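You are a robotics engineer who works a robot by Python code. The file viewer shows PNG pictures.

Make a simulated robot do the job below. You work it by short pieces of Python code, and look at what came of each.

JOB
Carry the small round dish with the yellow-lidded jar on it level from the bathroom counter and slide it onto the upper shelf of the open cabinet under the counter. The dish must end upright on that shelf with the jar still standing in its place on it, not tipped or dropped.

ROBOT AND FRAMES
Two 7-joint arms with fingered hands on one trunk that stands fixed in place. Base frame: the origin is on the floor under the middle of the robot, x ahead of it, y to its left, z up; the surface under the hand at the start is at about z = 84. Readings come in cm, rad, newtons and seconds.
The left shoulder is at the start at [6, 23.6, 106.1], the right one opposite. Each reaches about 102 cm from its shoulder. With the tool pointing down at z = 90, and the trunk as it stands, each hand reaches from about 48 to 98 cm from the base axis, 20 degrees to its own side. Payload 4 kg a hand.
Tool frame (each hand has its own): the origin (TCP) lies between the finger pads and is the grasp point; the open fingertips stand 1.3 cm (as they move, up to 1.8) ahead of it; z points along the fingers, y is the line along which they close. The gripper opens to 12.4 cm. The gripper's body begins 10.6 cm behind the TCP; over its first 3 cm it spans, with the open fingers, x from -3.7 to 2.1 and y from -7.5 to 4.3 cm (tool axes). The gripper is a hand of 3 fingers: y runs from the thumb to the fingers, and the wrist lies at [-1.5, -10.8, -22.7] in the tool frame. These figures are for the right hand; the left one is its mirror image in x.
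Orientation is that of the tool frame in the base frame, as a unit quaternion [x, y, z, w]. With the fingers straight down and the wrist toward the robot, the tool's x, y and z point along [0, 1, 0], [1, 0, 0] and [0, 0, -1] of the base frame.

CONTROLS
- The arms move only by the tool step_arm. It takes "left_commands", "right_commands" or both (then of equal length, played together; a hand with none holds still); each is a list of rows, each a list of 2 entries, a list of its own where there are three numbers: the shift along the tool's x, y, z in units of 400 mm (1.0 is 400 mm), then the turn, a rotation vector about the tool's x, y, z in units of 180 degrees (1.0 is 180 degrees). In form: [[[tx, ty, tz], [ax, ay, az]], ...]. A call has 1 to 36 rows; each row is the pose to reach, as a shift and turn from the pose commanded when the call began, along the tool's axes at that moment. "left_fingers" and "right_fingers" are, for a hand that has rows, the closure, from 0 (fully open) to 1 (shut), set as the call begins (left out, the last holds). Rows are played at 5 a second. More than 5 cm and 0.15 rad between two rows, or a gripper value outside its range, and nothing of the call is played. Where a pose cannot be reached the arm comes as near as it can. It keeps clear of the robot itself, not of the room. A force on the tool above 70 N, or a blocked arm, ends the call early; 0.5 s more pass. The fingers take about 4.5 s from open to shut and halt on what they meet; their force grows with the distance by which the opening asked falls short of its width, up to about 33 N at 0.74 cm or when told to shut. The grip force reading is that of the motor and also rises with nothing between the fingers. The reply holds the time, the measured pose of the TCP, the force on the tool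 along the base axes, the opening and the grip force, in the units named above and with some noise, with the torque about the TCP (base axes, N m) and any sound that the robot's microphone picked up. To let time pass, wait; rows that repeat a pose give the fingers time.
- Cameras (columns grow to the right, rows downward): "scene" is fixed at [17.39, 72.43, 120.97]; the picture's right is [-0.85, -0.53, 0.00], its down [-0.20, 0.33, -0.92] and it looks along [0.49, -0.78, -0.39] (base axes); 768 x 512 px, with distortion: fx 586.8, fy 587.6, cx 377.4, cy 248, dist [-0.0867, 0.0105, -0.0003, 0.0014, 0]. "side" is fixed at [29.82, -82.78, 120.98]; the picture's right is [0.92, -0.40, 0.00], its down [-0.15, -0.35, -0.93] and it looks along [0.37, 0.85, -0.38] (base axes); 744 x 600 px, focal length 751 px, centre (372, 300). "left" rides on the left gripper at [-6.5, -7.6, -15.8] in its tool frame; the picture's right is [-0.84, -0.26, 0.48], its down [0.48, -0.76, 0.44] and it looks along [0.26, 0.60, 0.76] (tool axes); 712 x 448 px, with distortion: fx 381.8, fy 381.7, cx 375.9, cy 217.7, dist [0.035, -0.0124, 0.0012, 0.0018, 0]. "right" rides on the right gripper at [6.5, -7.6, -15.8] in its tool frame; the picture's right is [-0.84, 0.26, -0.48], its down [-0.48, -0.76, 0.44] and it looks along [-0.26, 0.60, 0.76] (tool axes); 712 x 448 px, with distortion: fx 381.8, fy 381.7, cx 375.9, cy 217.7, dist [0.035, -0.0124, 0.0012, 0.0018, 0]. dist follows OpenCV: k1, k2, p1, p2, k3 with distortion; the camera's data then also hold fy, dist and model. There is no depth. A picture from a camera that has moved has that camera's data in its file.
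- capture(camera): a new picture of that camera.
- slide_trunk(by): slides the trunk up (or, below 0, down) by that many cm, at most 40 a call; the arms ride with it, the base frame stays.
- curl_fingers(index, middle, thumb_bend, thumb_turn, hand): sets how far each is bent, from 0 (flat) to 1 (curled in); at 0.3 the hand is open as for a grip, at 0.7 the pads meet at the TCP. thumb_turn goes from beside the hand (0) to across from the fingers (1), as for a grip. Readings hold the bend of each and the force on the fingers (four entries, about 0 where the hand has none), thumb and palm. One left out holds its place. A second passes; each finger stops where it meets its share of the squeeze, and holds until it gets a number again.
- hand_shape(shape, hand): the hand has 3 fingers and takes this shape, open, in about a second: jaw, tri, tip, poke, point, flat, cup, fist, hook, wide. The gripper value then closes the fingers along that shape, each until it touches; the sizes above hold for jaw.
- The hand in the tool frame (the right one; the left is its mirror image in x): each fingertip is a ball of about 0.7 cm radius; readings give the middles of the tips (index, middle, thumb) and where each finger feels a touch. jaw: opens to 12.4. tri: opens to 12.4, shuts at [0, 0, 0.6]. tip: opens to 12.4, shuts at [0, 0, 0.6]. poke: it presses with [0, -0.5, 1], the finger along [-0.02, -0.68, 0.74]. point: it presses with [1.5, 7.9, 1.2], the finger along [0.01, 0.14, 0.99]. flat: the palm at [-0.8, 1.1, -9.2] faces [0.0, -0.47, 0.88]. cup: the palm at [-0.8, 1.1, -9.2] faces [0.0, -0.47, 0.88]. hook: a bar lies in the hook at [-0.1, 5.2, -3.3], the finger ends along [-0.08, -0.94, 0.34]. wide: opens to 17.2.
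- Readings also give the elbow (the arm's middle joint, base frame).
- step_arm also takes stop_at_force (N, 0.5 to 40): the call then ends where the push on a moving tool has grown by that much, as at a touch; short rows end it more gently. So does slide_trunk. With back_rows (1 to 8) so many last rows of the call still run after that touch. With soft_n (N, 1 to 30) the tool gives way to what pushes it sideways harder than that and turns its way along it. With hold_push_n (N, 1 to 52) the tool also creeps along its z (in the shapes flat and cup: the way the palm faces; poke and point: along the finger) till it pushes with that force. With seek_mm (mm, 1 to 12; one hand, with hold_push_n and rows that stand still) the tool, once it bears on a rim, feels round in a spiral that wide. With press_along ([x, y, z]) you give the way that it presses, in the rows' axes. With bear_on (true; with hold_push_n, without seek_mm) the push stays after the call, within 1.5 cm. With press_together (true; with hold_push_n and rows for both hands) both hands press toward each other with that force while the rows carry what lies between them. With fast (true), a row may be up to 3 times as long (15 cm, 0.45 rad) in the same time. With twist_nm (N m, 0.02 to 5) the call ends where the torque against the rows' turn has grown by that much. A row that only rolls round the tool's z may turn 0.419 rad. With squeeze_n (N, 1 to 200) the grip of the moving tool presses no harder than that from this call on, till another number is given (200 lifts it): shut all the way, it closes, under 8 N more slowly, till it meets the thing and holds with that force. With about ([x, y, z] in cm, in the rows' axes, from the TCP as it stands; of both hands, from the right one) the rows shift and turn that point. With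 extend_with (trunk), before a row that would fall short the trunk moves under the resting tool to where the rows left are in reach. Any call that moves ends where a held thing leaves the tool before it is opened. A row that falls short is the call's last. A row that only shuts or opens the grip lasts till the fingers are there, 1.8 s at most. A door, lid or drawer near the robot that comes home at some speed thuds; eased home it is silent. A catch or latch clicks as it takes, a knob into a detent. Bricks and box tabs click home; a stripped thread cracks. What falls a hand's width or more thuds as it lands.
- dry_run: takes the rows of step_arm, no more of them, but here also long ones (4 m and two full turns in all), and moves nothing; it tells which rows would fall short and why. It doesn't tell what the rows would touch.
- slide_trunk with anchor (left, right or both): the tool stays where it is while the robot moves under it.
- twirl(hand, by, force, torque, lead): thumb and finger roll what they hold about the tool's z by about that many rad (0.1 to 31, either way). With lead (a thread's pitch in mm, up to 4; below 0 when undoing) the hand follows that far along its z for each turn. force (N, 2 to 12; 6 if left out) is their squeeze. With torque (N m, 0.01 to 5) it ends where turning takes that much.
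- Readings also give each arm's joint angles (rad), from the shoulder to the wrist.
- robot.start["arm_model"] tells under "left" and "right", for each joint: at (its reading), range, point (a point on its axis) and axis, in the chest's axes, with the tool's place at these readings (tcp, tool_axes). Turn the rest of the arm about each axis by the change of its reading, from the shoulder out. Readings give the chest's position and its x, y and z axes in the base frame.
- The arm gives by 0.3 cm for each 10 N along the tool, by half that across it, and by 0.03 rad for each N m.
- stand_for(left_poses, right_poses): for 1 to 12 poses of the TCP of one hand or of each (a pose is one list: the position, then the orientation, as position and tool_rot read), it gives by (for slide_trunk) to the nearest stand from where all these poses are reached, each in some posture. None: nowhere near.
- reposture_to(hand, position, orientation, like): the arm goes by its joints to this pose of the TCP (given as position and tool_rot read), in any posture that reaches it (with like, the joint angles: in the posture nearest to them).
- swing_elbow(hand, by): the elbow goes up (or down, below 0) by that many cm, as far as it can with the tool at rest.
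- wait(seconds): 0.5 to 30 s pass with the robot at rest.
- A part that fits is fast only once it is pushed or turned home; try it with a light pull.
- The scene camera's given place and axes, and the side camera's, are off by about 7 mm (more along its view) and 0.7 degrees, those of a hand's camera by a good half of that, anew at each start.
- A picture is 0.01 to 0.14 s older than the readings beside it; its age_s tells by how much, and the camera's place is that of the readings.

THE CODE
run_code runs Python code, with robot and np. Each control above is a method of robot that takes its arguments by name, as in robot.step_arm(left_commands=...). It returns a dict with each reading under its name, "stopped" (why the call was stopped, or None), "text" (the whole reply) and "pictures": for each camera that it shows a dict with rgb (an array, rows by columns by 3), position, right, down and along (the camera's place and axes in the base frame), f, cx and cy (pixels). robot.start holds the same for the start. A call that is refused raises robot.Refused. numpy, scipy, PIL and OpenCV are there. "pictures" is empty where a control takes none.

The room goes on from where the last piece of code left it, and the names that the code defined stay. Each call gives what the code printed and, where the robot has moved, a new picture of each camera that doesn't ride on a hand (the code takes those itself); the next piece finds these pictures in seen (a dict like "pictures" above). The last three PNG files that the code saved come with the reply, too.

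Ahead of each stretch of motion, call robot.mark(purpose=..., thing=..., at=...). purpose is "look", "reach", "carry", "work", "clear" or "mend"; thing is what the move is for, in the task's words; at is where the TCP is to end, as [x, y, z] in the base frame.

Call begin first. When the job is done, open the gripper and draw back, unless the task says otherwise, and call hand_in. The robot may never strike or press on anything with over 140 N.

Request:
begin()

```text
The code runs in /workdir/runs/start0.
clock: 0.0
left_position: [55.42, 28.03, 109.2]
left_tool_rot: [0.707, 0.707, -0.001, -0.001]
left_ft_force: [-0.5, -0.7, -0.1]
left_ft_torque: [0.0, 0.0, -0.03]
left_opening: 12.36
left_gripper_force: 0.2
left_shape: jaw
left_bend: [0.3, 0.3, 0.3, 0.98]
left_finger forces: [0.1, 0.0, 0.1, 0.0, 0.1, 0.1]
left_fingertips: [[-0.79, 6.88, 0.48], [0.84, 6.83, 0.49], [0.03, -6.82, 0.17]]
left_joint angles: [-0.038, -0.003, 0.045, 2.049, -0.675, 0.543, 0.454]
left_elbow: [9.69, 36.85, 143.56]
right_position: [63.46, -32.64, 107.68]
right_tool_rot: [0.707, 0.707, 0.0, 0.0]
right_ft_force: [1.2, -0.3, 0.3]
right_ft_torque: [0.01, 0.0, 0.02]
right_opening: 12.37
right_gripper_force: 0.0
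right_shape: jaw
right_bend: [0.3, 0.3, 0.3, 0.98]
right_finger forces: [0.0, 0.0, 0.0, 0.0, 0.0, 0.0]
right_fingertips: [[0.84, 6.92, 0.5], [-0.89, 6.91, 0.48], [0.02, -6.83, 0.24]]
right_joint angles: [0.035, 0.185, 0.002, 1.815, -0.536, 0.522, 0.232]
right_elbow: [17.1, -37.11, 141.9]
trunk travel left (down, up): [-42.4, 16.6]
chest position: [0.13, 0.07, 106.08]
chest axes: [[1.0, -0.0002, -0.0015], [0.0002, 1.0, 0.0001], [0.0015, -0.0001, 1.0]]
at 0 s; pictures: scene, side
```

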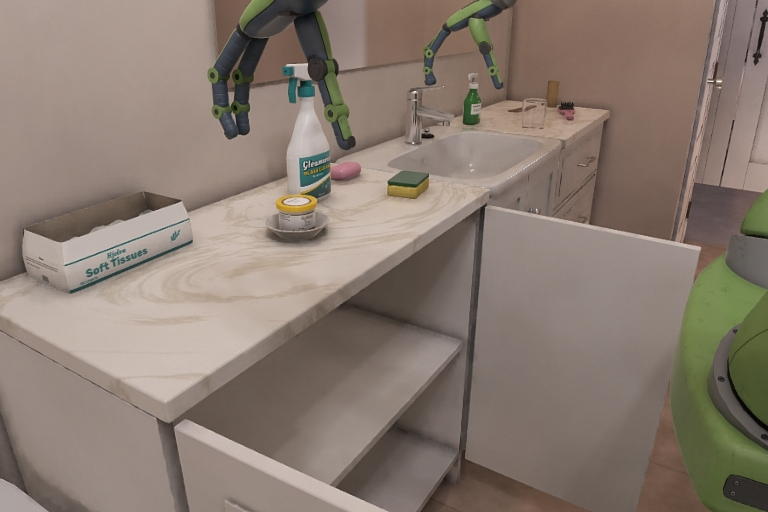

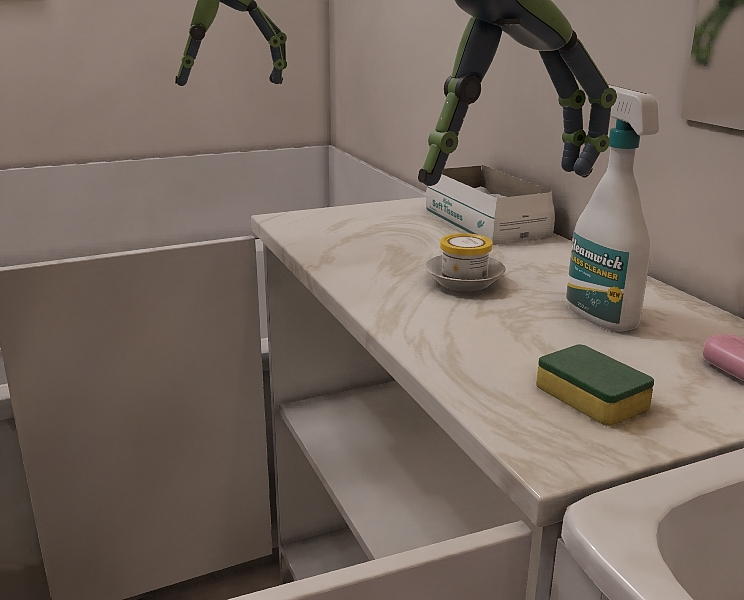

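```python
from PIL import Image
import cv2, json
print(robot.start.keys())
print(json.dumps(robot.start['arm_model'],default=str))
P={c:robot.capture(camera=c) for c in ['scene','side','left','right']}
for c in P:
    p=P[c]['pictures'][c]
    print(c,{k:v for k,v in p.items() if k!='rgb'})
P={c:P[c]['pictures'][c] for c in P}
def crop(p,box,s,fn):
    im=Image.fromarray(p['rgb']).crop(box); im=im.resize((im.width*s,im.height*s),Image.BICUBIC); im.save(fn)
crop(P['scene'],(250,175,350,255),10,'a.png')
crop(P['side'],(415,220,520,305),10,'b.png')
Image.fromarray(np.vstack([P['left']['rgb'],P['right']['rgb']])).save('c.png')
```

```text
dict_keys(['stopped', 'text', 'clock', 'left_position', 'left_tool_rot', 'left_ft_force', 'left_ft_torque', 'left_opening', 'left_gripper_force', 'left_shape', 'left_bend', 'left_finger forces', 'left_fingertips', 'left_joint angles', 'left_elbow', 'right_position', 'right_tool_rot', 'right_ft_force', 'right_ft_torque', 'right_opening', 'right_gripper_force', 'right_shape', 'right_bend', 'right_finger forces', 'right_fingertips', 'right_joint angles', 'right_elbow', 'trunk travel left (down, up)', 'chest position', 'chest axes', 'pictures', 'arm_model'])
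{"left": {"at": [-0.03857, -0.00401, 0.04538, 2.04919, -0.67492, 0.5435, 0.45344], "range": [[-2.25147, 2.25147], [-1.46608, 2.05949], [-2.56563, 2.56563], [0.03491, 2.56563], [-2.86234, 2.86234], [-2.00713, 2.00713], [-3.00197, 3.00197]], "point": [[5.87, 17.66, -16.13], [5.84, 23.57, 0.04], [5.78, 27.66, 11.24], [9.54, 36.9, 37.51], [21.87, 35.26, 36.07], [44.27, 29.54, 25.92], [48.49, 29.53, 20.33]], "axis": [[-0.0014, 0.343, 0.9394], [0.0392, 0.9387, -0.3426], [0.0054, -0.3431, -0.9393], [0.0845, 0.9361, -0.3414], [-0.8871, 0.2267, 0.4021], [0.3495, 0.8989, 0.2642], [-0.6034, 0.0002, 0.7975]], "slides": [false, false, false, false, false, false, false], "tcp": [55.07, 28.02, 3.26], "tool_axes": [[0.0002, 1.0, -0.0001], [1.0, -0.0002, 0.0019], [0.0019, -0.0001, -1.0]]}, "right": {"at": [0.03526, 0.18431, 0.00227, 1.81532, -0.53599, 0.52116, 0.23248], "range": [[-2.25147, 2.25147], [-1.46608, 2.05949], [-2.56563, 2.56563], [0.03491, 2.56563], [-2.86234, 2.86234], [-2.00713, 2.00713], [-3.00197, 3.00197]], "point": [[5.87, -17.65, -16.13], [5.84, -23.55, 0.04], [8.01, -27.65, 11.03], [16.93, -37.07, 35.96], [29.37, -36.98, 34.56], [52.34, -34.09, 24.47], [56.56, -34.09, 18.88]], "axis": [[0.0014, 0.3428, -0.9394], [0.0347, 0.9388, 0.3427], [0.1817, -0.3431, 0.9216], [0.0325, 0.9387, 0.3431], [0.9096, 0.1145, -0.3994], [-0.1836, 0.9731, -0.1391], [0.6033, -0.0002, -0.7975]], "slides": [false, false, false, false, false, false, false], "tcp": [63.14, -32.58, 1.82], "tool_axes": [[0.0002, 1.0, -0.0001], [1.0, -0.0002, 0.0019], [0.0019, -0.0001, -1.0]]}}
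scene {'position': array([ 17.39,  72.43, 120.97]), 'right': array([-0.8484, -0.5294,  0.    ]), 'down': array([-0.2046,  0.3279, -0.9223]), 'along': array([ 0.4882, -0.7824, -0.3865]), 'f': 586.8, 'cx': 377.4, 'cy': 248.0, 'fy': 587.6, 'dist': array([-0.0867,  0.0105, -0.0003,  0.0014,  0.    ]), 'model': 'radial', 'age_s': 0.092}
side {'position': array([ 29.82, -82.78, 120.98]), 'right': array([ 0.9155, -0.4024,  0.    ]), 'down': array([-0.1529, -0.3478, -0.925 ]), 'along': array([ 0.3723,  0.8468, -0.3799]), 'f': 750.7, 'cx': 372.0, 'cy': 300.0, 'age_s': 0.086}
left {'position': array([ 47.8 ,  21.44, 125.  ]), 'right': array([-0.257 , -0.8376, -0.482 ]), 'down': array([-0.7611,  0.4828, -0.4331]), 'along': array([ 0.5955,  0.2557, -0.7616]), 'f': 381.8, 'cx': 375.9, 'cy': 217.7, 'fy': 381.7, 'dist': array([ 0.035 , -0.0124,  0.0012,  0.0018,  0.    ]), 'model': 'radial', 'age_s': 0.098}
right {'position': array([ 55.87, -26.04, 123.55]), 'right': array([ 0.2589, -0.8377,  0.4809]), 'down': array([-0.7615, -0.4832, -0.4318]), 'along': array([ 0.5941, -0.2544, -0.7631]), 'f': 381.8, 'cx': 375.9, 'cy': 217.7, 'fy': 381.7, 'dist': array([ 0.035 , -0.0124,  0.0012,  0.0018,  0.    ]), 'model': 'radial', 'age_s': 0.093}
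at 0 s; pictures: a.png, b.png, c.png
```

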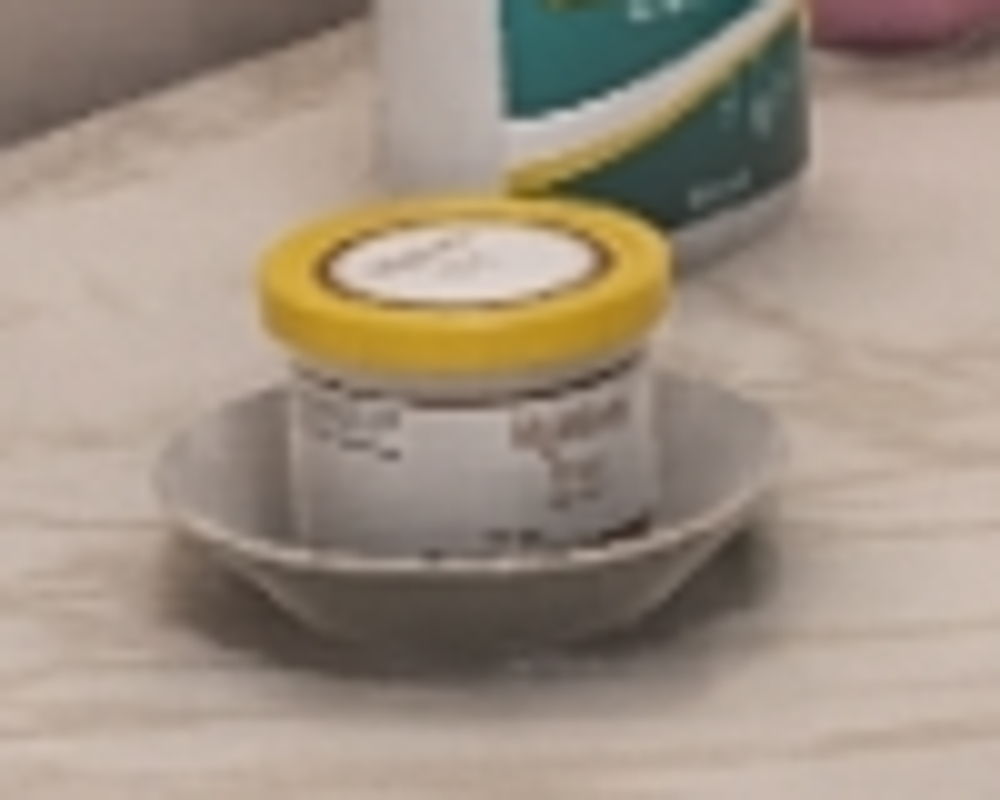

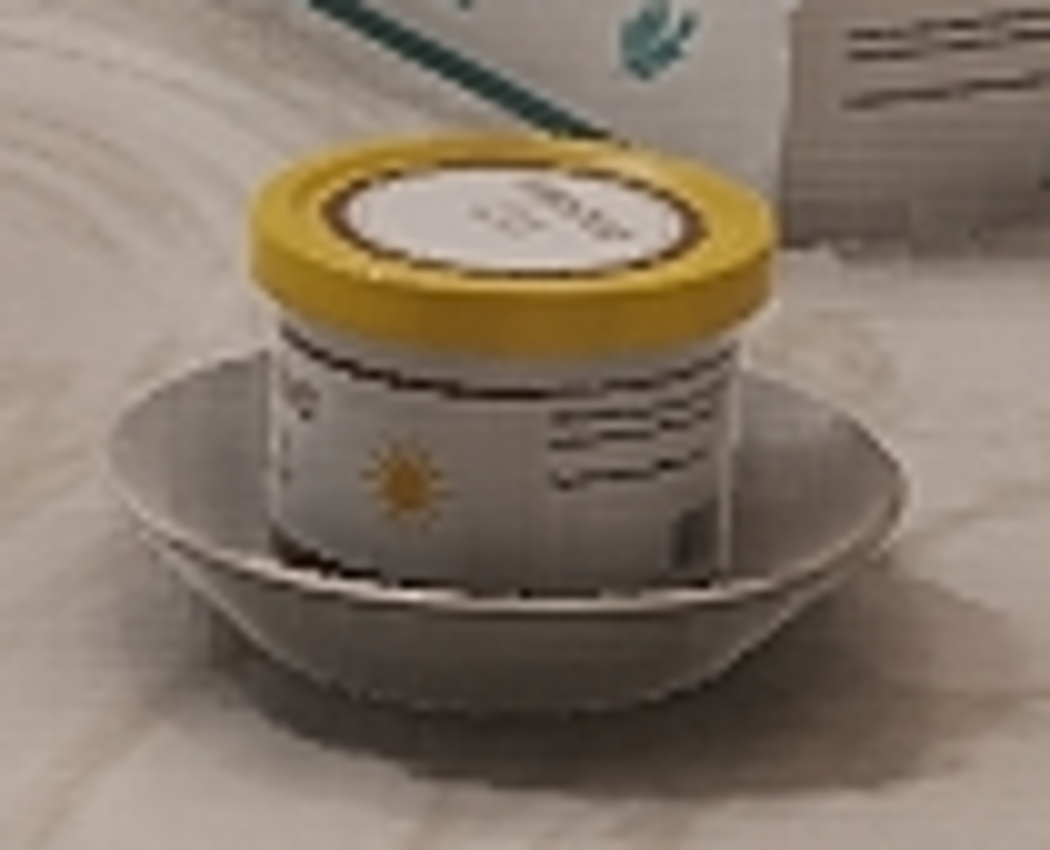

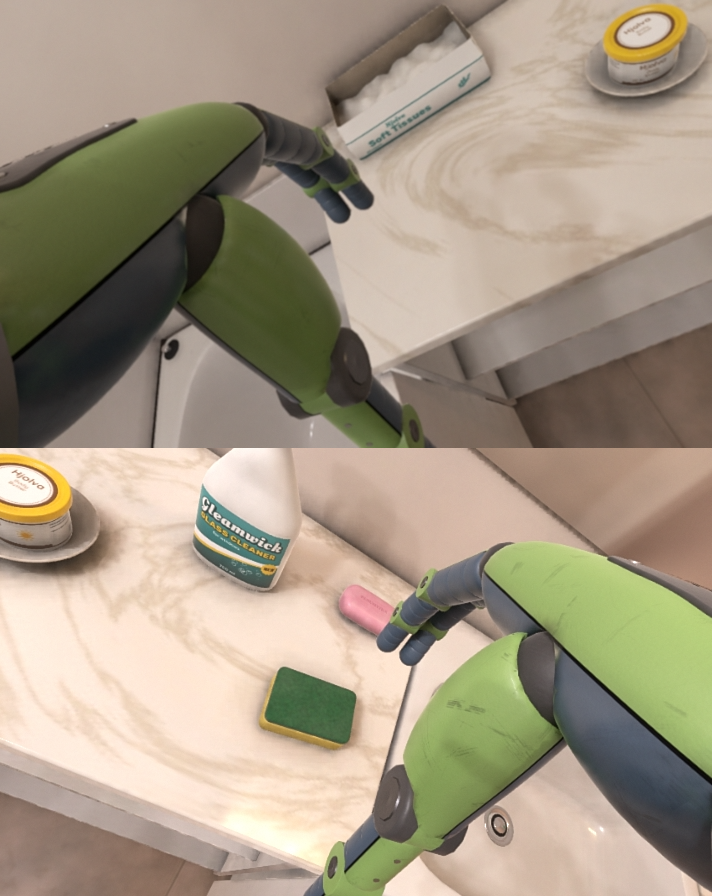

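```python
from scipy.spatial.transform import Rotation as Rot
from scipy.optimize import least_squares
from PIL import ImageDraw
def Kd(p): return np.array([[p['f'],0,p['cx']],[0,p.get('fy',p['f']),p['cy']],[0,0,1.]]), np.array(p.get('dist',np.zeros(5)),float)
def Rc(p): return np.array([p['right'],p['down'],p['along']],float)
def ray(p,uv):
    K,d=Kd(p); n=cv2.undistortPoints(np.array([[uv]],float),K,d)[0,0]
    v=Rc(p).T@np.array([n[0],n[1],1]); return np.array(p['position'],float),v/np.linalg.norm(v)
def proj(p,X):
    K,d=Kd(p); X=np.atleast_2d(np.array(X,float)); Y=(X-p['position'])@Rc(p).T
    return cv2.projectPoints(Y,np.zeros(3),np.zeros(3),K,d)[0][:,0]
def tri(*obs):
    A=np.zeros((3,3));b=np.zeros(3);rs=[]
    for p,uv in obs:
        o,v=ray(p,uv);M=np.eye(3)-np.outer(v,v);A+=M;b+=M@o;rs.append((o,M))
    X=np.linalg.solve(A,b);return X.round(2),[round(float(np.linalg.norm(M@(X-o))),2) for o,M in rs]
def onp(p,uv,val,ax=2):
    o,v=ray(p,uv);return (o+v*(val-o[ax])/v[ax]).round(2)
def gcrop(p,box,s,fn,step=20,pts=None,gain=1):
    a=np.clip(p['rgb'].astype(float)*gain,0,255).astype(np.uint8)
    im=Image.fromarray(a).crop(box); im=im.resize((int(im.width*s),int(im.height*s)),Image.BICUBIC)
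    d=ImageDraw.Draw(im)
    for x in range((box[0]//step+1)*step,box[2],step):
        X=(x+.5-box[0])*s; d.line([X,0,X,8],fill='red'); d.text((X+2,8),str(x),fill='red')
    for y in range((box[1]//step+1)*step,box[3],step):
        Y=(y+.5-box[1])*s; d.line([0,Y,8,Y],fill='red'); d.text((10,Y-5),str(y),fill='red')
    if pts is not None:
        for u,v in pts:
            X=(u+.5-box[0])*s;Y=(v+.5-box[1])*s; d.ellipse([X-1.5,Y-1.5,X+1.5,Y+1.5],fill='blue')
    im.save(fn)
S,D,L,R_=P['scene'],P['side'],P['left'],P['right']
print('lid',tri((S,(296,200.8)),(D,(465.8,241.1)),(L,(644,29))),tri((S,(296,200.8)),(D,(465.8,241.1))))
gcrop(S,(300,170,720,512),3,'a.png',gain=1.4)
gcrop(D,(200,190,600,600),3,'b.png',gain=1.5)
gcrop(L,(330,0,712,448),3,'c.png',gain=1.2)
```

```text
lid (array([79.32, -0.63, 90.06]), [0.13, 0.35, 0.23]) (array([79.42, -0.66, 90.13]), [0.24, 0.24])
at 0 s; pictures: a.png, b.png, c.png
```

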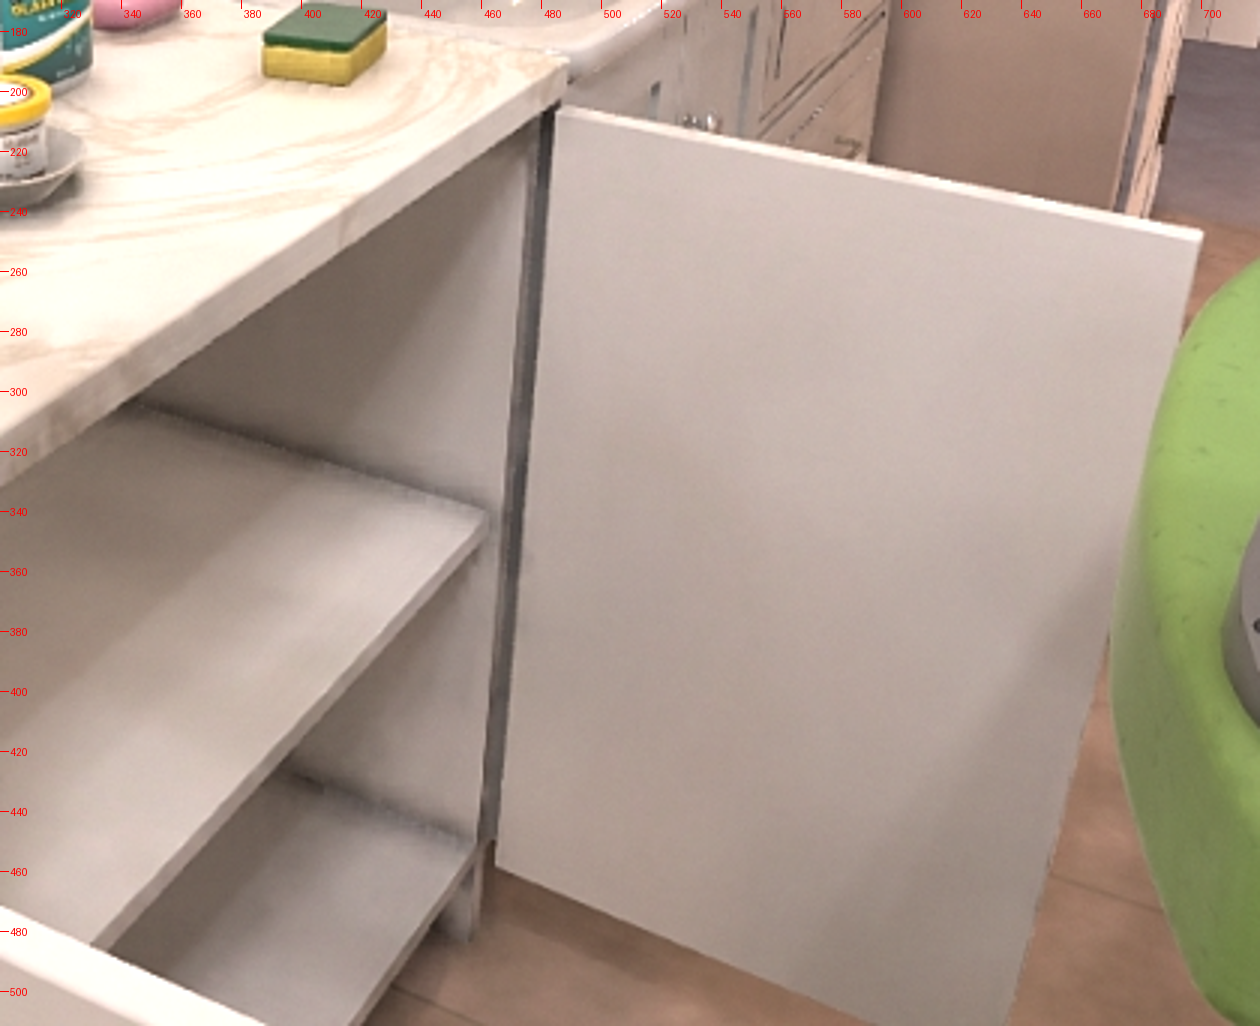

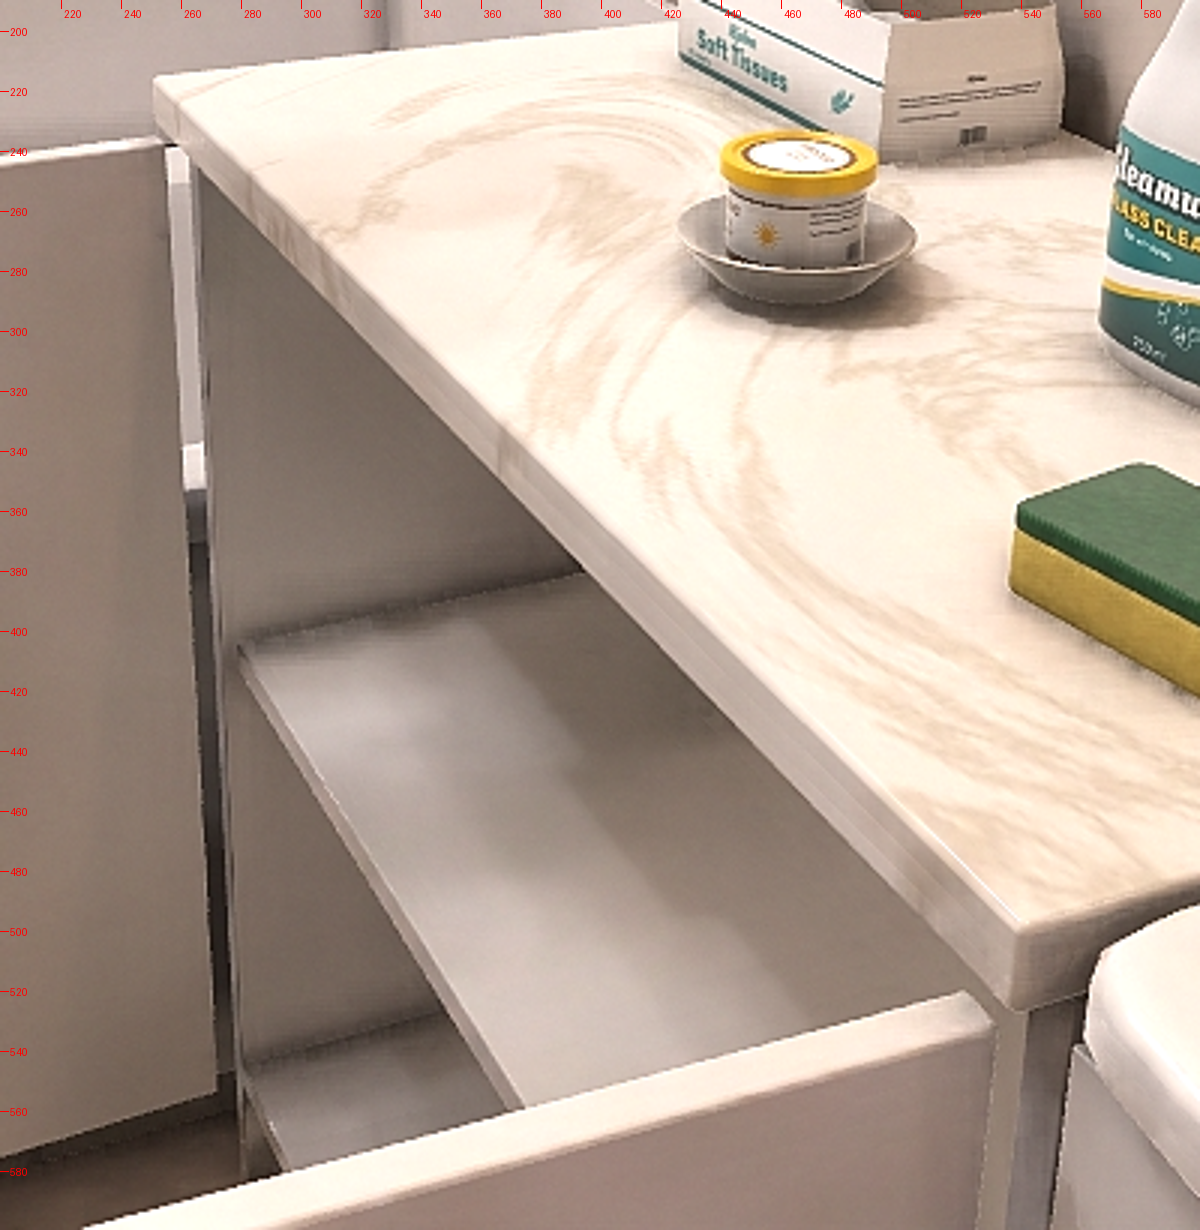

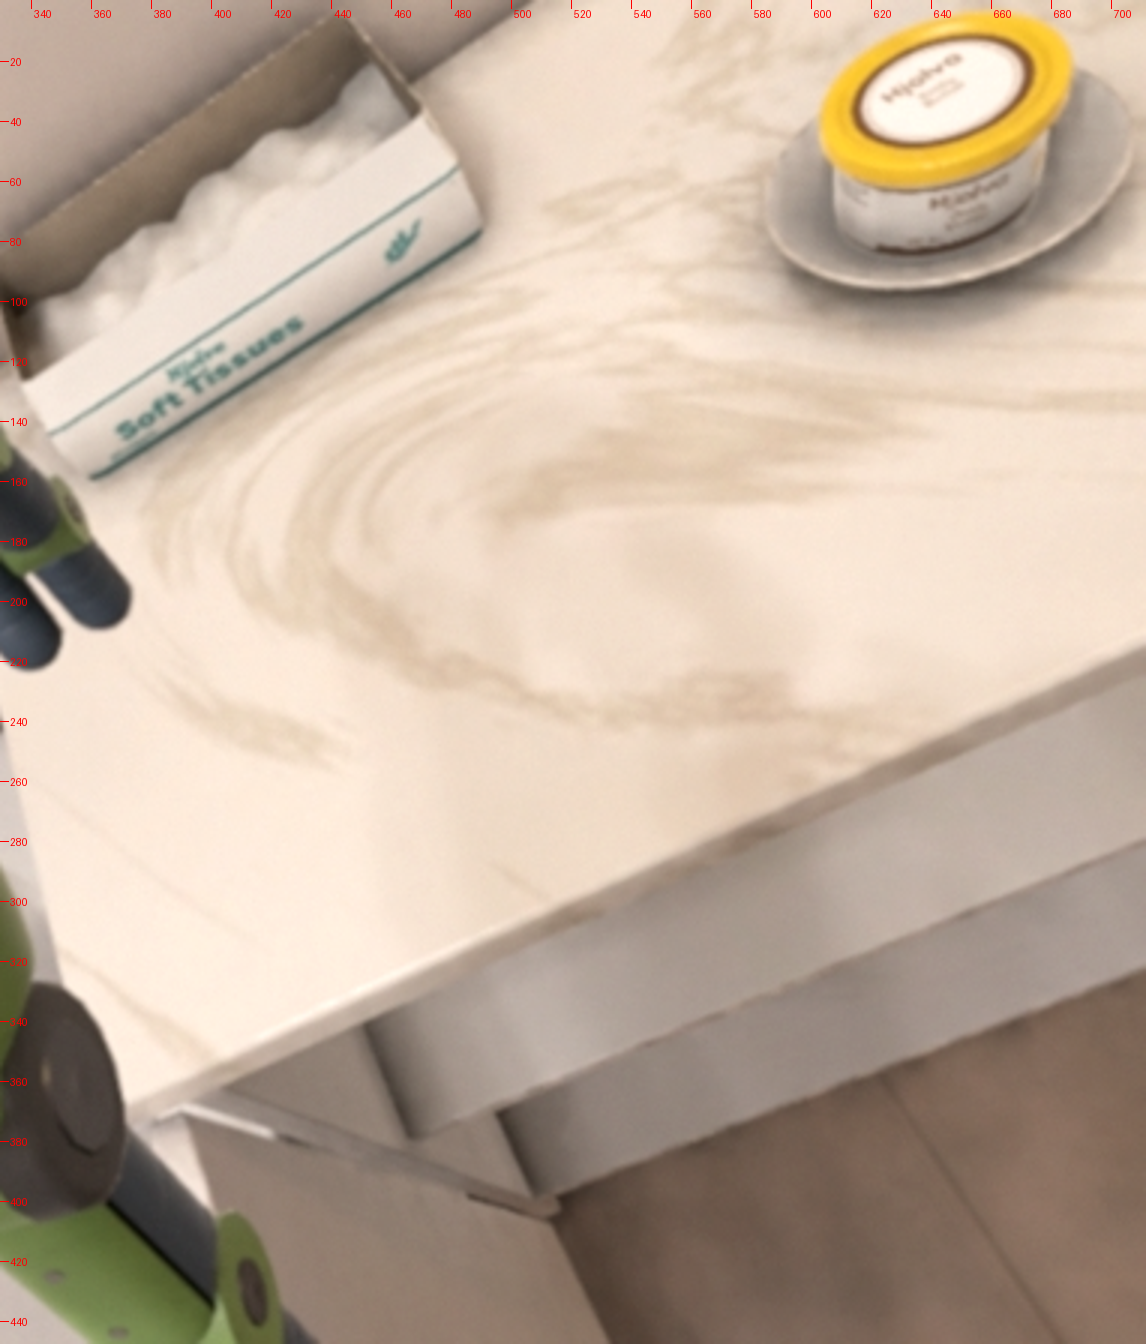

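```python
print('counter L corner',tri((S,(167,403)),(D,(250.5,215))), 'under',tri((S,(169,422)),(D,(252,233))))
print('counter R corner',tri((S,(489,189)),(D,(540,499))), 'under',tri((S,(488,201)),(D,(537,526))))
print('shelf left front',tri((D,(279,404)),(L,(467,380))))
print('lower shelf left front',tri((D,(281,546)),(L,(509,399))))
for z in (48,50,52,54):
    print(z,onp(S,(461,340),z),onp(S,(330,484),z),onp(D,(279,404),z),onp(D,(374,559),z),onp(L,(467,380),z),onp(L,(711,279),z))
print('door R',onp(S,(486,206),81),onp(S,(700,248),81),onp(D,(521,520),81),onp(D,(228,598),81))
print('door L',onp(S,(186,420),81),onp(S,(388,511),81),onp(D,(254,237),81),onp(D,(0,269),81))
print('bottle',[onp(R_,q,84) for q in [(193,550-448),(232,582-448),(272,590-448)]],[onp(D,q,84) for q in [(567,300),(620,333),(640,326)]])
print('bottle top',tri((S,(300,66)),(D,(635,90))))
print('sponge',[onp(D,q,84) for q in [(537,386),(606,425),(650,411)]])
print('tissue',[onp(S,q,84) for q in [(70,294),(192,243),(27,277)]])
# dish rim
def cs(pts,box,s): return [(box[0]+x/s-.5,box[1]+y/s-.5) for x,y in pts]
rS=cs([(153,480),(175,520),(240,548),(330,566),(470,572),(600,556),(700,520),(770,477),(790,440),(765,405),(700,378),(200,420),(260,392)],(250,175),10)
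rD=cs([(103,455),(125,510),(200,562),(320,595),(480,611),(640,611),(780,585),(880,535),(909,485),(880,425),(800,378),(150,395),(230,360)],(415,220),10)
rL=cs([(765,205),(775,250),(820,280),(900,291),(990,278),(1070,240),(1120,190),(1133,140),(1120,95),(1085,72),(790,145)],(330,0),3)
def fitc(p,pts,z):
    Q=np.array([onp(p,q,z) for q in pts])[:,:2]
    r=least_squares(lambda a:np.linalg.norm(Q-a[:2],axis=1)-a[2],[*Q.mean(0),5]);return r.x.round(2),np.abs(r.fun).max().round(2)
for z in (86,86.5,87):
    print(z,fitc(S,rS,z),fitc(D,rD,z),fitc(L,rL,z))
gcrop(R_,(0,0,160,140),7,'a.png')
gcrop(L,(570,0,712,120),8,'b.png')
```

```text
counter L corner (array([61.39, 43.07, 84.15]), [0.56, 0.56]) under (array([61.64, 42.92, 81.15]), [0.21, 0.21])
counter R corner (array([ 61.41, -43.52,  83.93]), [0.16, 0.16]) under (array([ 61.43, -43.45,  81.24]), [0.18, 0.18])
shelf left front (array([63.99, 40.64, 47.06]), [0.39, 0.39])
lower shelf left front (array([62.93, 40.61, 13.16]), [0.23, 0.23])
48 [ 63.36 -38.31  48.  ] [62.79 14.54 48.  ] [63.97 39.1  48.  ] [63.44 -7.01 48.  ] [63.41 40.46 48.  ] [63.7  -2.52 48.  ]
50 [ 62.1  -35.28  50.  ] [61.55 16.12 50.  ] [63.03 35.76 50.  ] [62.51 -9.09 50.  ] [63.01 39.97 50.  ] [63.29 -1.9  50.  ]
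52 [ 60.84 -32.24  52.  ] [60.3  17.71 52.  ] [62.09 32.42 52.  ] [ 61.59 -11.17  52.  ] [62.6  39.47 52.  ] [62.87 -1.28 52.  ]
54 [ 59.58 -29.21  54.  ] [59.06 19.3  54.  ] [61.16 29.08 54.  ] [ 60.67 -13.24  54.  ] [62.19 38.98 54.  ] [62.46 -0.65 54.  ]
door R [ 60.48 -40.36  81.  ] [ 18.45 -39.29  81.  ] [ 61.09 -41.94  81.  ] [ 37.1  -40.72  81.  ]
door L [60.25 41.69 81.  ] [36.19 40.6  81.  ] [61.73 41.45 81.  ] [21.04 41.31 81.  ]
bottle [array([ 88.  , -12.73,  84.  ]), array([ 86.76, -18.32,  84.  ]), array([ 88.88, -22.67,  84.  ])] [array([ 89.21, -10.53,  84.  ]), array([ 88.56, -21.35,  84.  ]), array([ 92.11, -20.74,  84.  ])]
bottle top (array([ 90.29, -16.72, 110.63]), [0.39, 0.39])
sponge [array([ 72.14, -28.09,  84.  ]), array([ 73.61, -36.83,  84.  ]), array([ 79.11, -36.52,  84.  ])]
tissue [array([91.9 , 34.64, 84.  ]), array([91.67, 12.26, 84.  ]), array([102.84,  35.08,  84.  ])]
86 (array([80.13, -1.51,  5.5 ]), np.float64(0.21)) (array([80.76,  1.28,  5.66]), np.float64(0.29)) (array([79.32, -0.64,  5.49]), np.float64(0.08))
86.5 (array([79.23, -0.45,  5.42]), np.float64(0.21)) (array([8.003e+01, 8.000e-02, 5.580e+00]), np.float64(0.29)) (array([78.92, -0.36,  5.42]), np.float64(0.07))
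87 (array([78.34,  0.61,  5.34]), np.float64(0.2)) (array([79.3 , -1.12,  5.5 ]), np.float64(0.28)) (array([ 7.851e+01, -7.000e-02,  5.350e+00]), np.float64(0.07))
at 0 s; pictures: a.png, b.png
```

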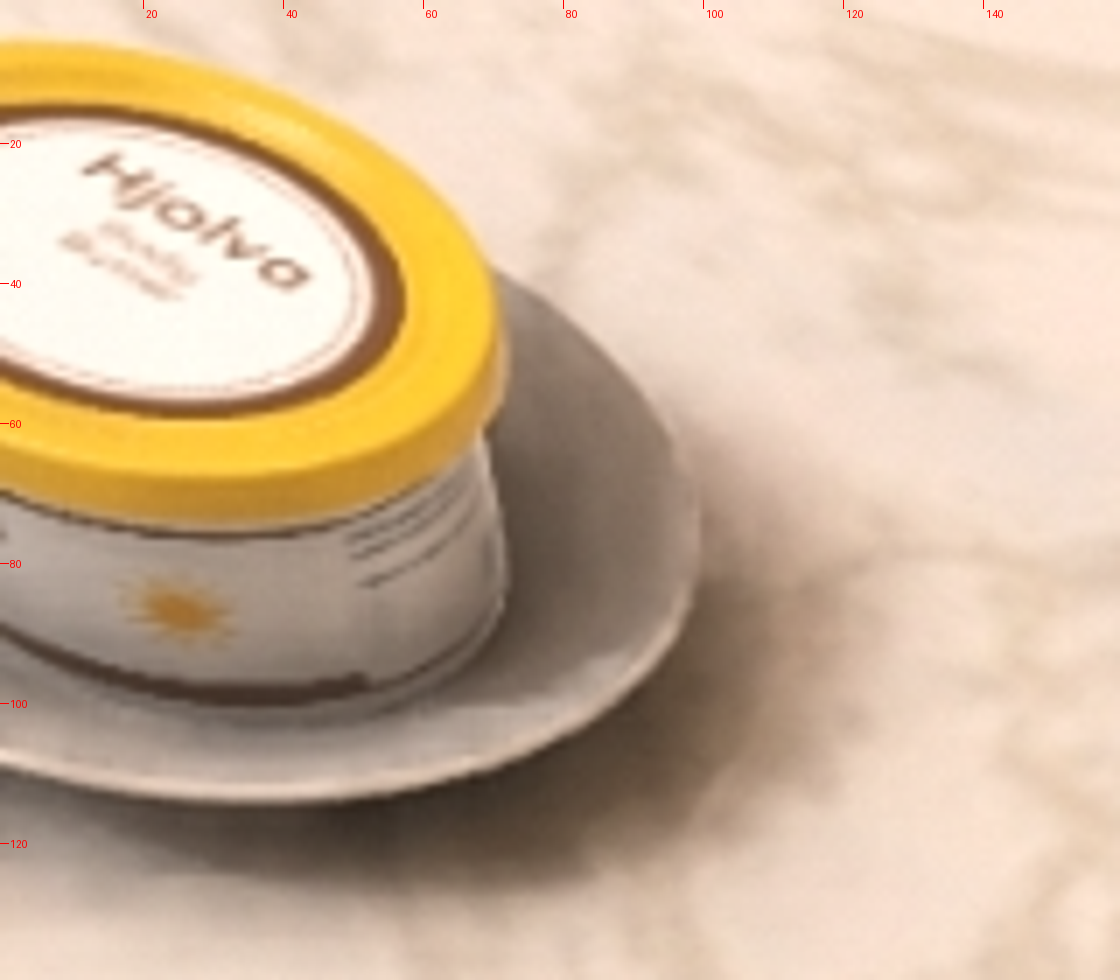

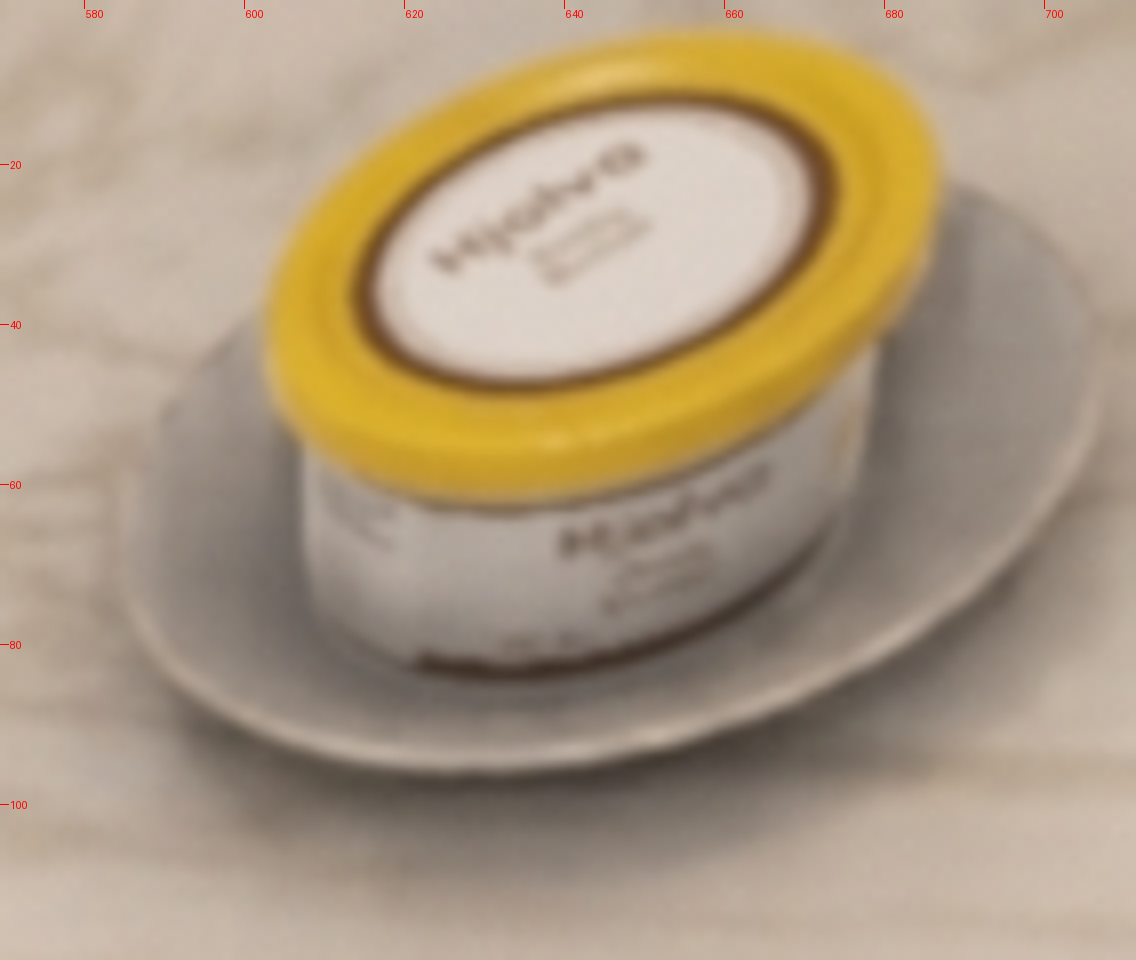

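```python
st=robot.start
def pose(st,h): return np.array(st[h+'_position'],float),Rot.from_quat(st[h+'_tool_rot'])
def tips(st,h):
    p,r=pose(st,h); return p+r.apply(np.array(st[h+'_fingertips']))
gcrop(D,(400,0,640,200),5,'a.png',step=10,pts=proj(D,tips(st,'right')),gain=1.8)
gcrop(S,(190,0,380,165),6,'b.png',step=10,pts=proj(S,tips(st,'left')),gain=1.6)
gcrop(D,(160,0,310,100),7,'c.png',step=10,pts=proj(D,tips(st,'left')),gain=1.8)
```

```text
at 0 s; pictures: a.png, b.png, c.png
```

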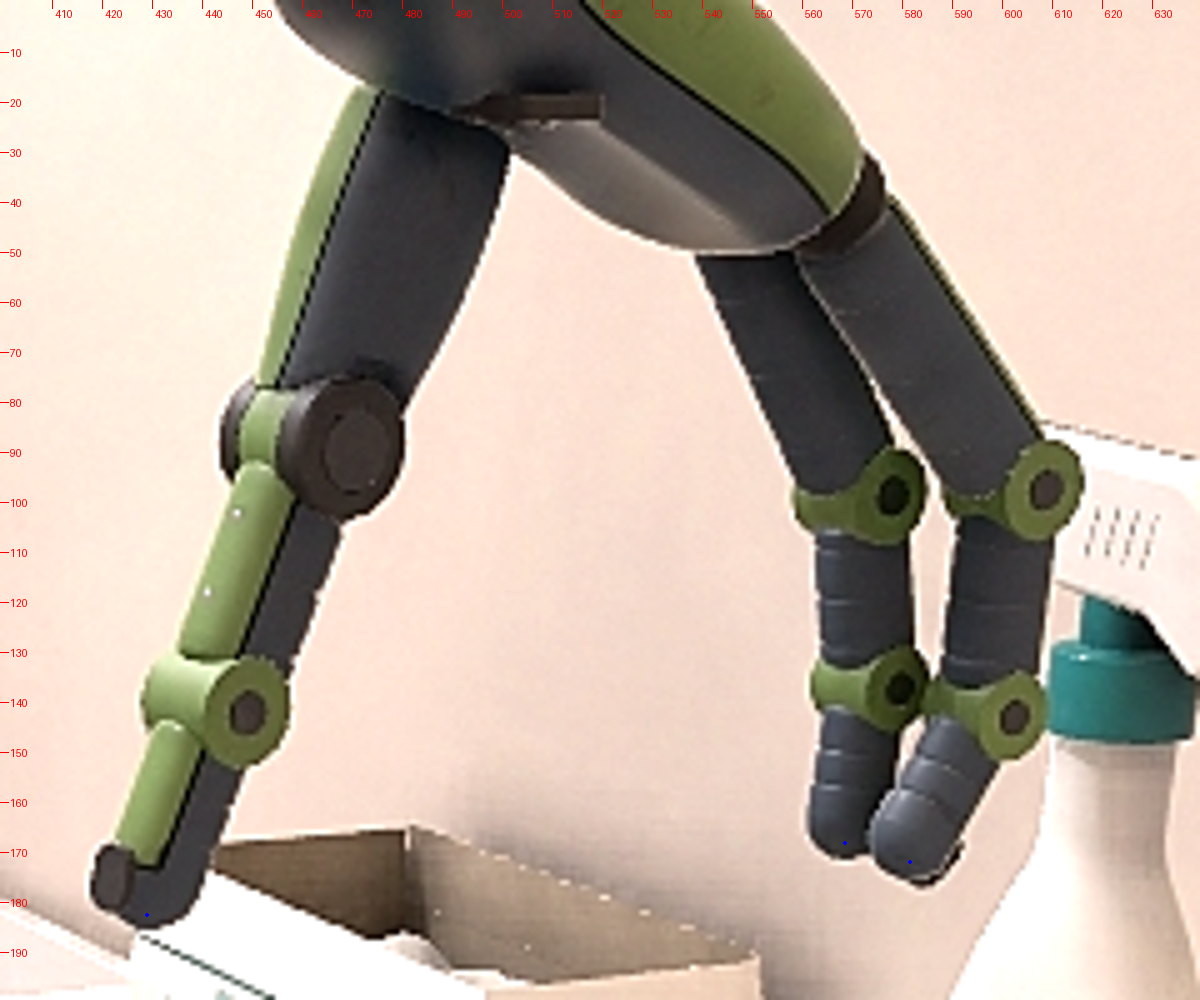

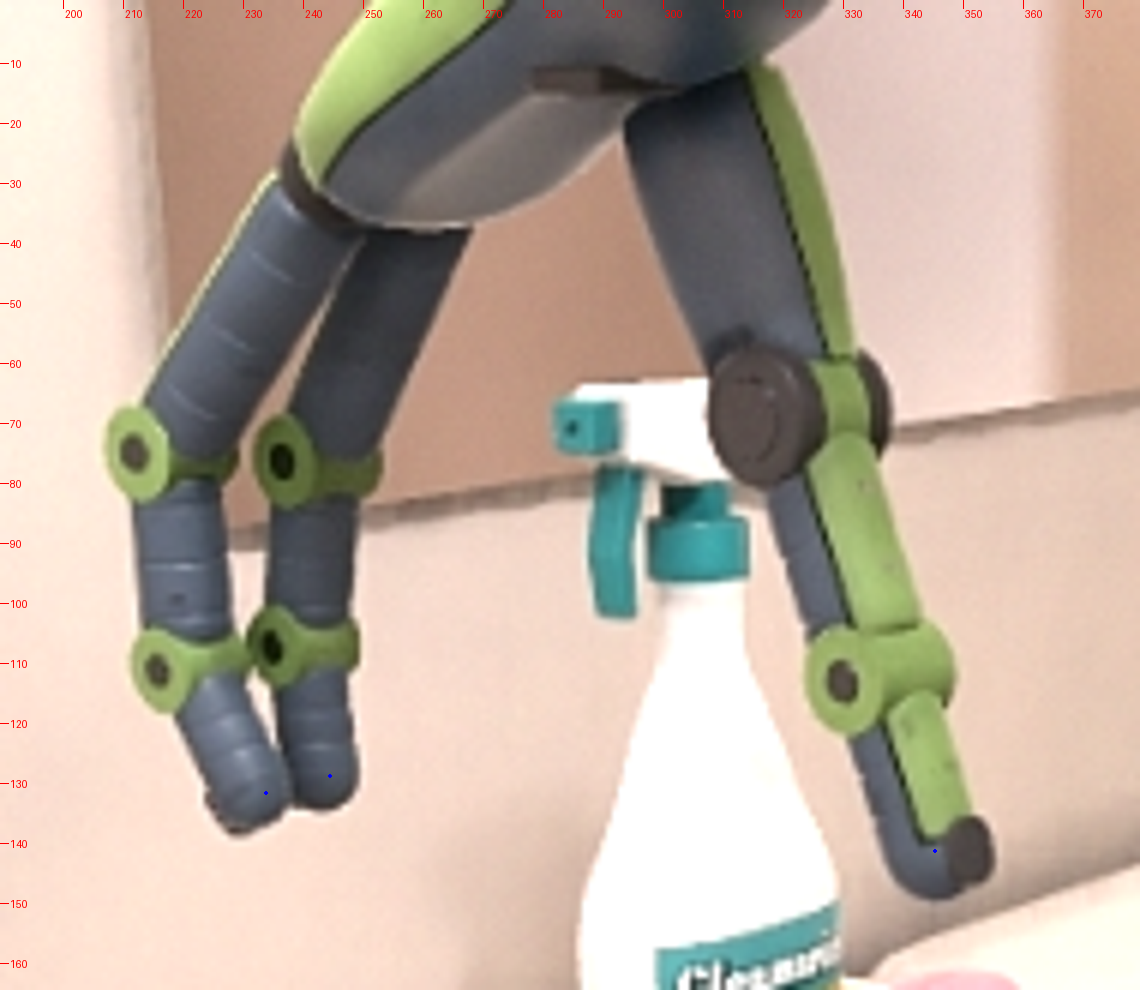

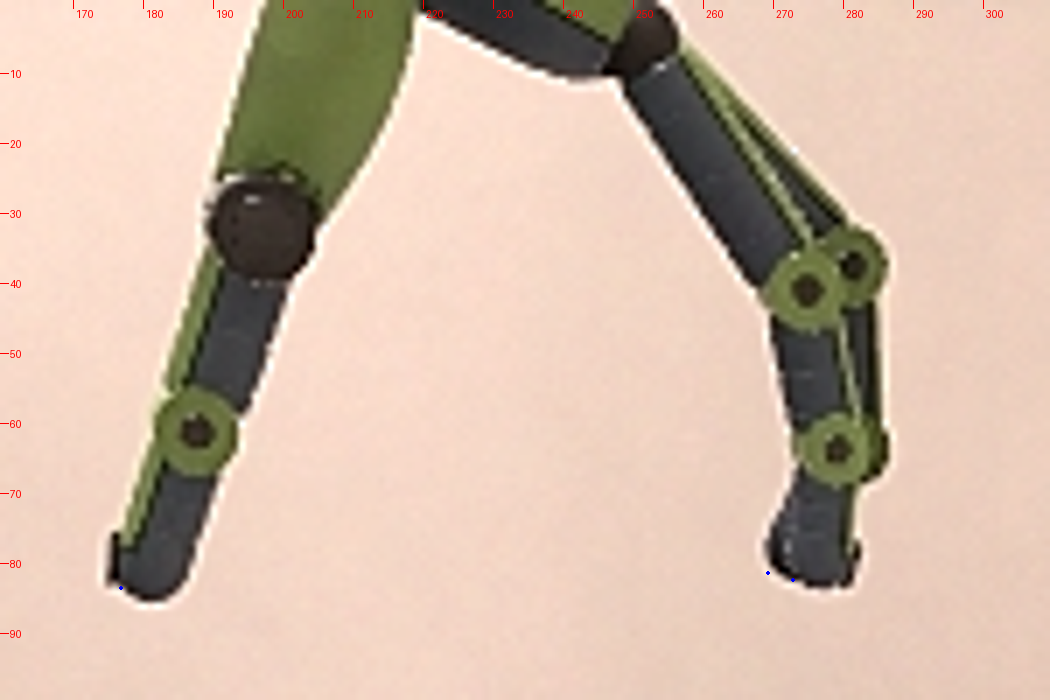

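```python
np.set_printoptions(suppress=True,precision=2)
def tool_ray(p,uv,h,st,off):
    o,v=ray(p,(uv[0]+off[0],uv[1]+off[1]));t,r=pose(st,h);o=r.inv().apply(o-t);v=r.inv().apply(v)
    if h=='left': o=o*[-1,1,1];v=v*[-1,1,1]
    return o,v
def tr2(rs):
    A=np.zeros((3,3));b=np.zeros(3)
    for o,v in rs:M=np.eye(3)-np.outer(v,v);A+=M;b+=M@o
    return np.linalg.solve(A,b)
J={'thtip':((431,177),(344,142),(181,80)),'thip':((443,140),(336,112),(187.5,61)),'thmp':((462,88),(322.5,68),(197,32)),
'midtip':((582,166.5),(230.5,130.5),(274,78.5)),'middip':((597,142),(221,110.5),(278.5,63.5)),'midpip':((602,98),(218,75.5),(274.5,41)),
'idxtip':((569,163.5),(242.5,127.5),(276.5,78.5)),'idxdip':((573,137),(240,107),(281,63.5)),'idxpip':((571,99),(242,77),(281,37.5))}
for k,(a,b,c) in J.items():
    print(k,tr2([tool_ray(D,a,'right',st,(-1,5)),tool_ray(S,b,'left',st,(2,0.3)),tool_ray(D,c,'left',st,(-4.5,3.3))]))
R0=Rot.from_matrix(np.array([[0,1,0],[1,0,0],[0,0,-1.]]).T)
def ori(yaw,pitch): return Rot.from_euler('z',yaw,degrees=True)*Rot.from_euler('y',-pitch,degrees=True)*R0
def rows_from(p0,r0,poses):
    return [[(r0.inv().apply(np.array(p)-p0)/40).tolist(),((r0.inv()*r).as_rotvec()/np.pi).tolist()] for p,r in poses]
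G=ori(10,5);print(G.as_matrix())
p0,r0=pose(st,'right')
d=robot.dry_run(right_commands=rows_from(p0,r0,[((79,-.5,95),G),((79,-.5,86),G),((79,-.5,90),G),((48,-5,90),G),((48,-5,52),G),((76,-5,52),G),((76,-5,49),G)]))
print(d)
print(robot.stand_for(right_poses=[[76,-5,49,*G.as_quat()],[48,-5,52,*G.as_quat()]]))
```

```text
thtip [-0.09 -6.84  0.19]
thip [ 0.28 -5.74 -2.43]
thmp [ 0.52 -4.14 -6.24]
midtip [-0.88  6.92  0.47]
middip [-1.22  7.81 -1.58]
midpip [-1.51  7.49 -5.01]
idxtip [0.72 6.8  0.42]
idxdip [ 1.25  7.41 -1.67]
idxpip [ 1.82  7.34 -4.91]
[[-0.17  0.98  0.09]
 [ 0.98  0.17  0.02]
 [-0.    0.09 -1.  ]]
{'stopped': None, 'text': 'every row is in reach\nright fingertips at the last pose, as now bent (base frame): [[82.6, -3.0, 49.2], [82.9, -4.6, 49.2], [69.1, -6.1, 48.3]]', 'every row is in reach': '', 'right fingertips at the last pose, as now bent (base frame)': [[82.6, -3.0, 49.2], [82.9, -4.6, 49.2], [69.1, -6.1, 48.3]], 'pictures': {}}
{'stopped': None, 'text': 'by: -20.0', 'by': -20.0, 'pictures': {}}
at 0 s; pictures: scene, side
```

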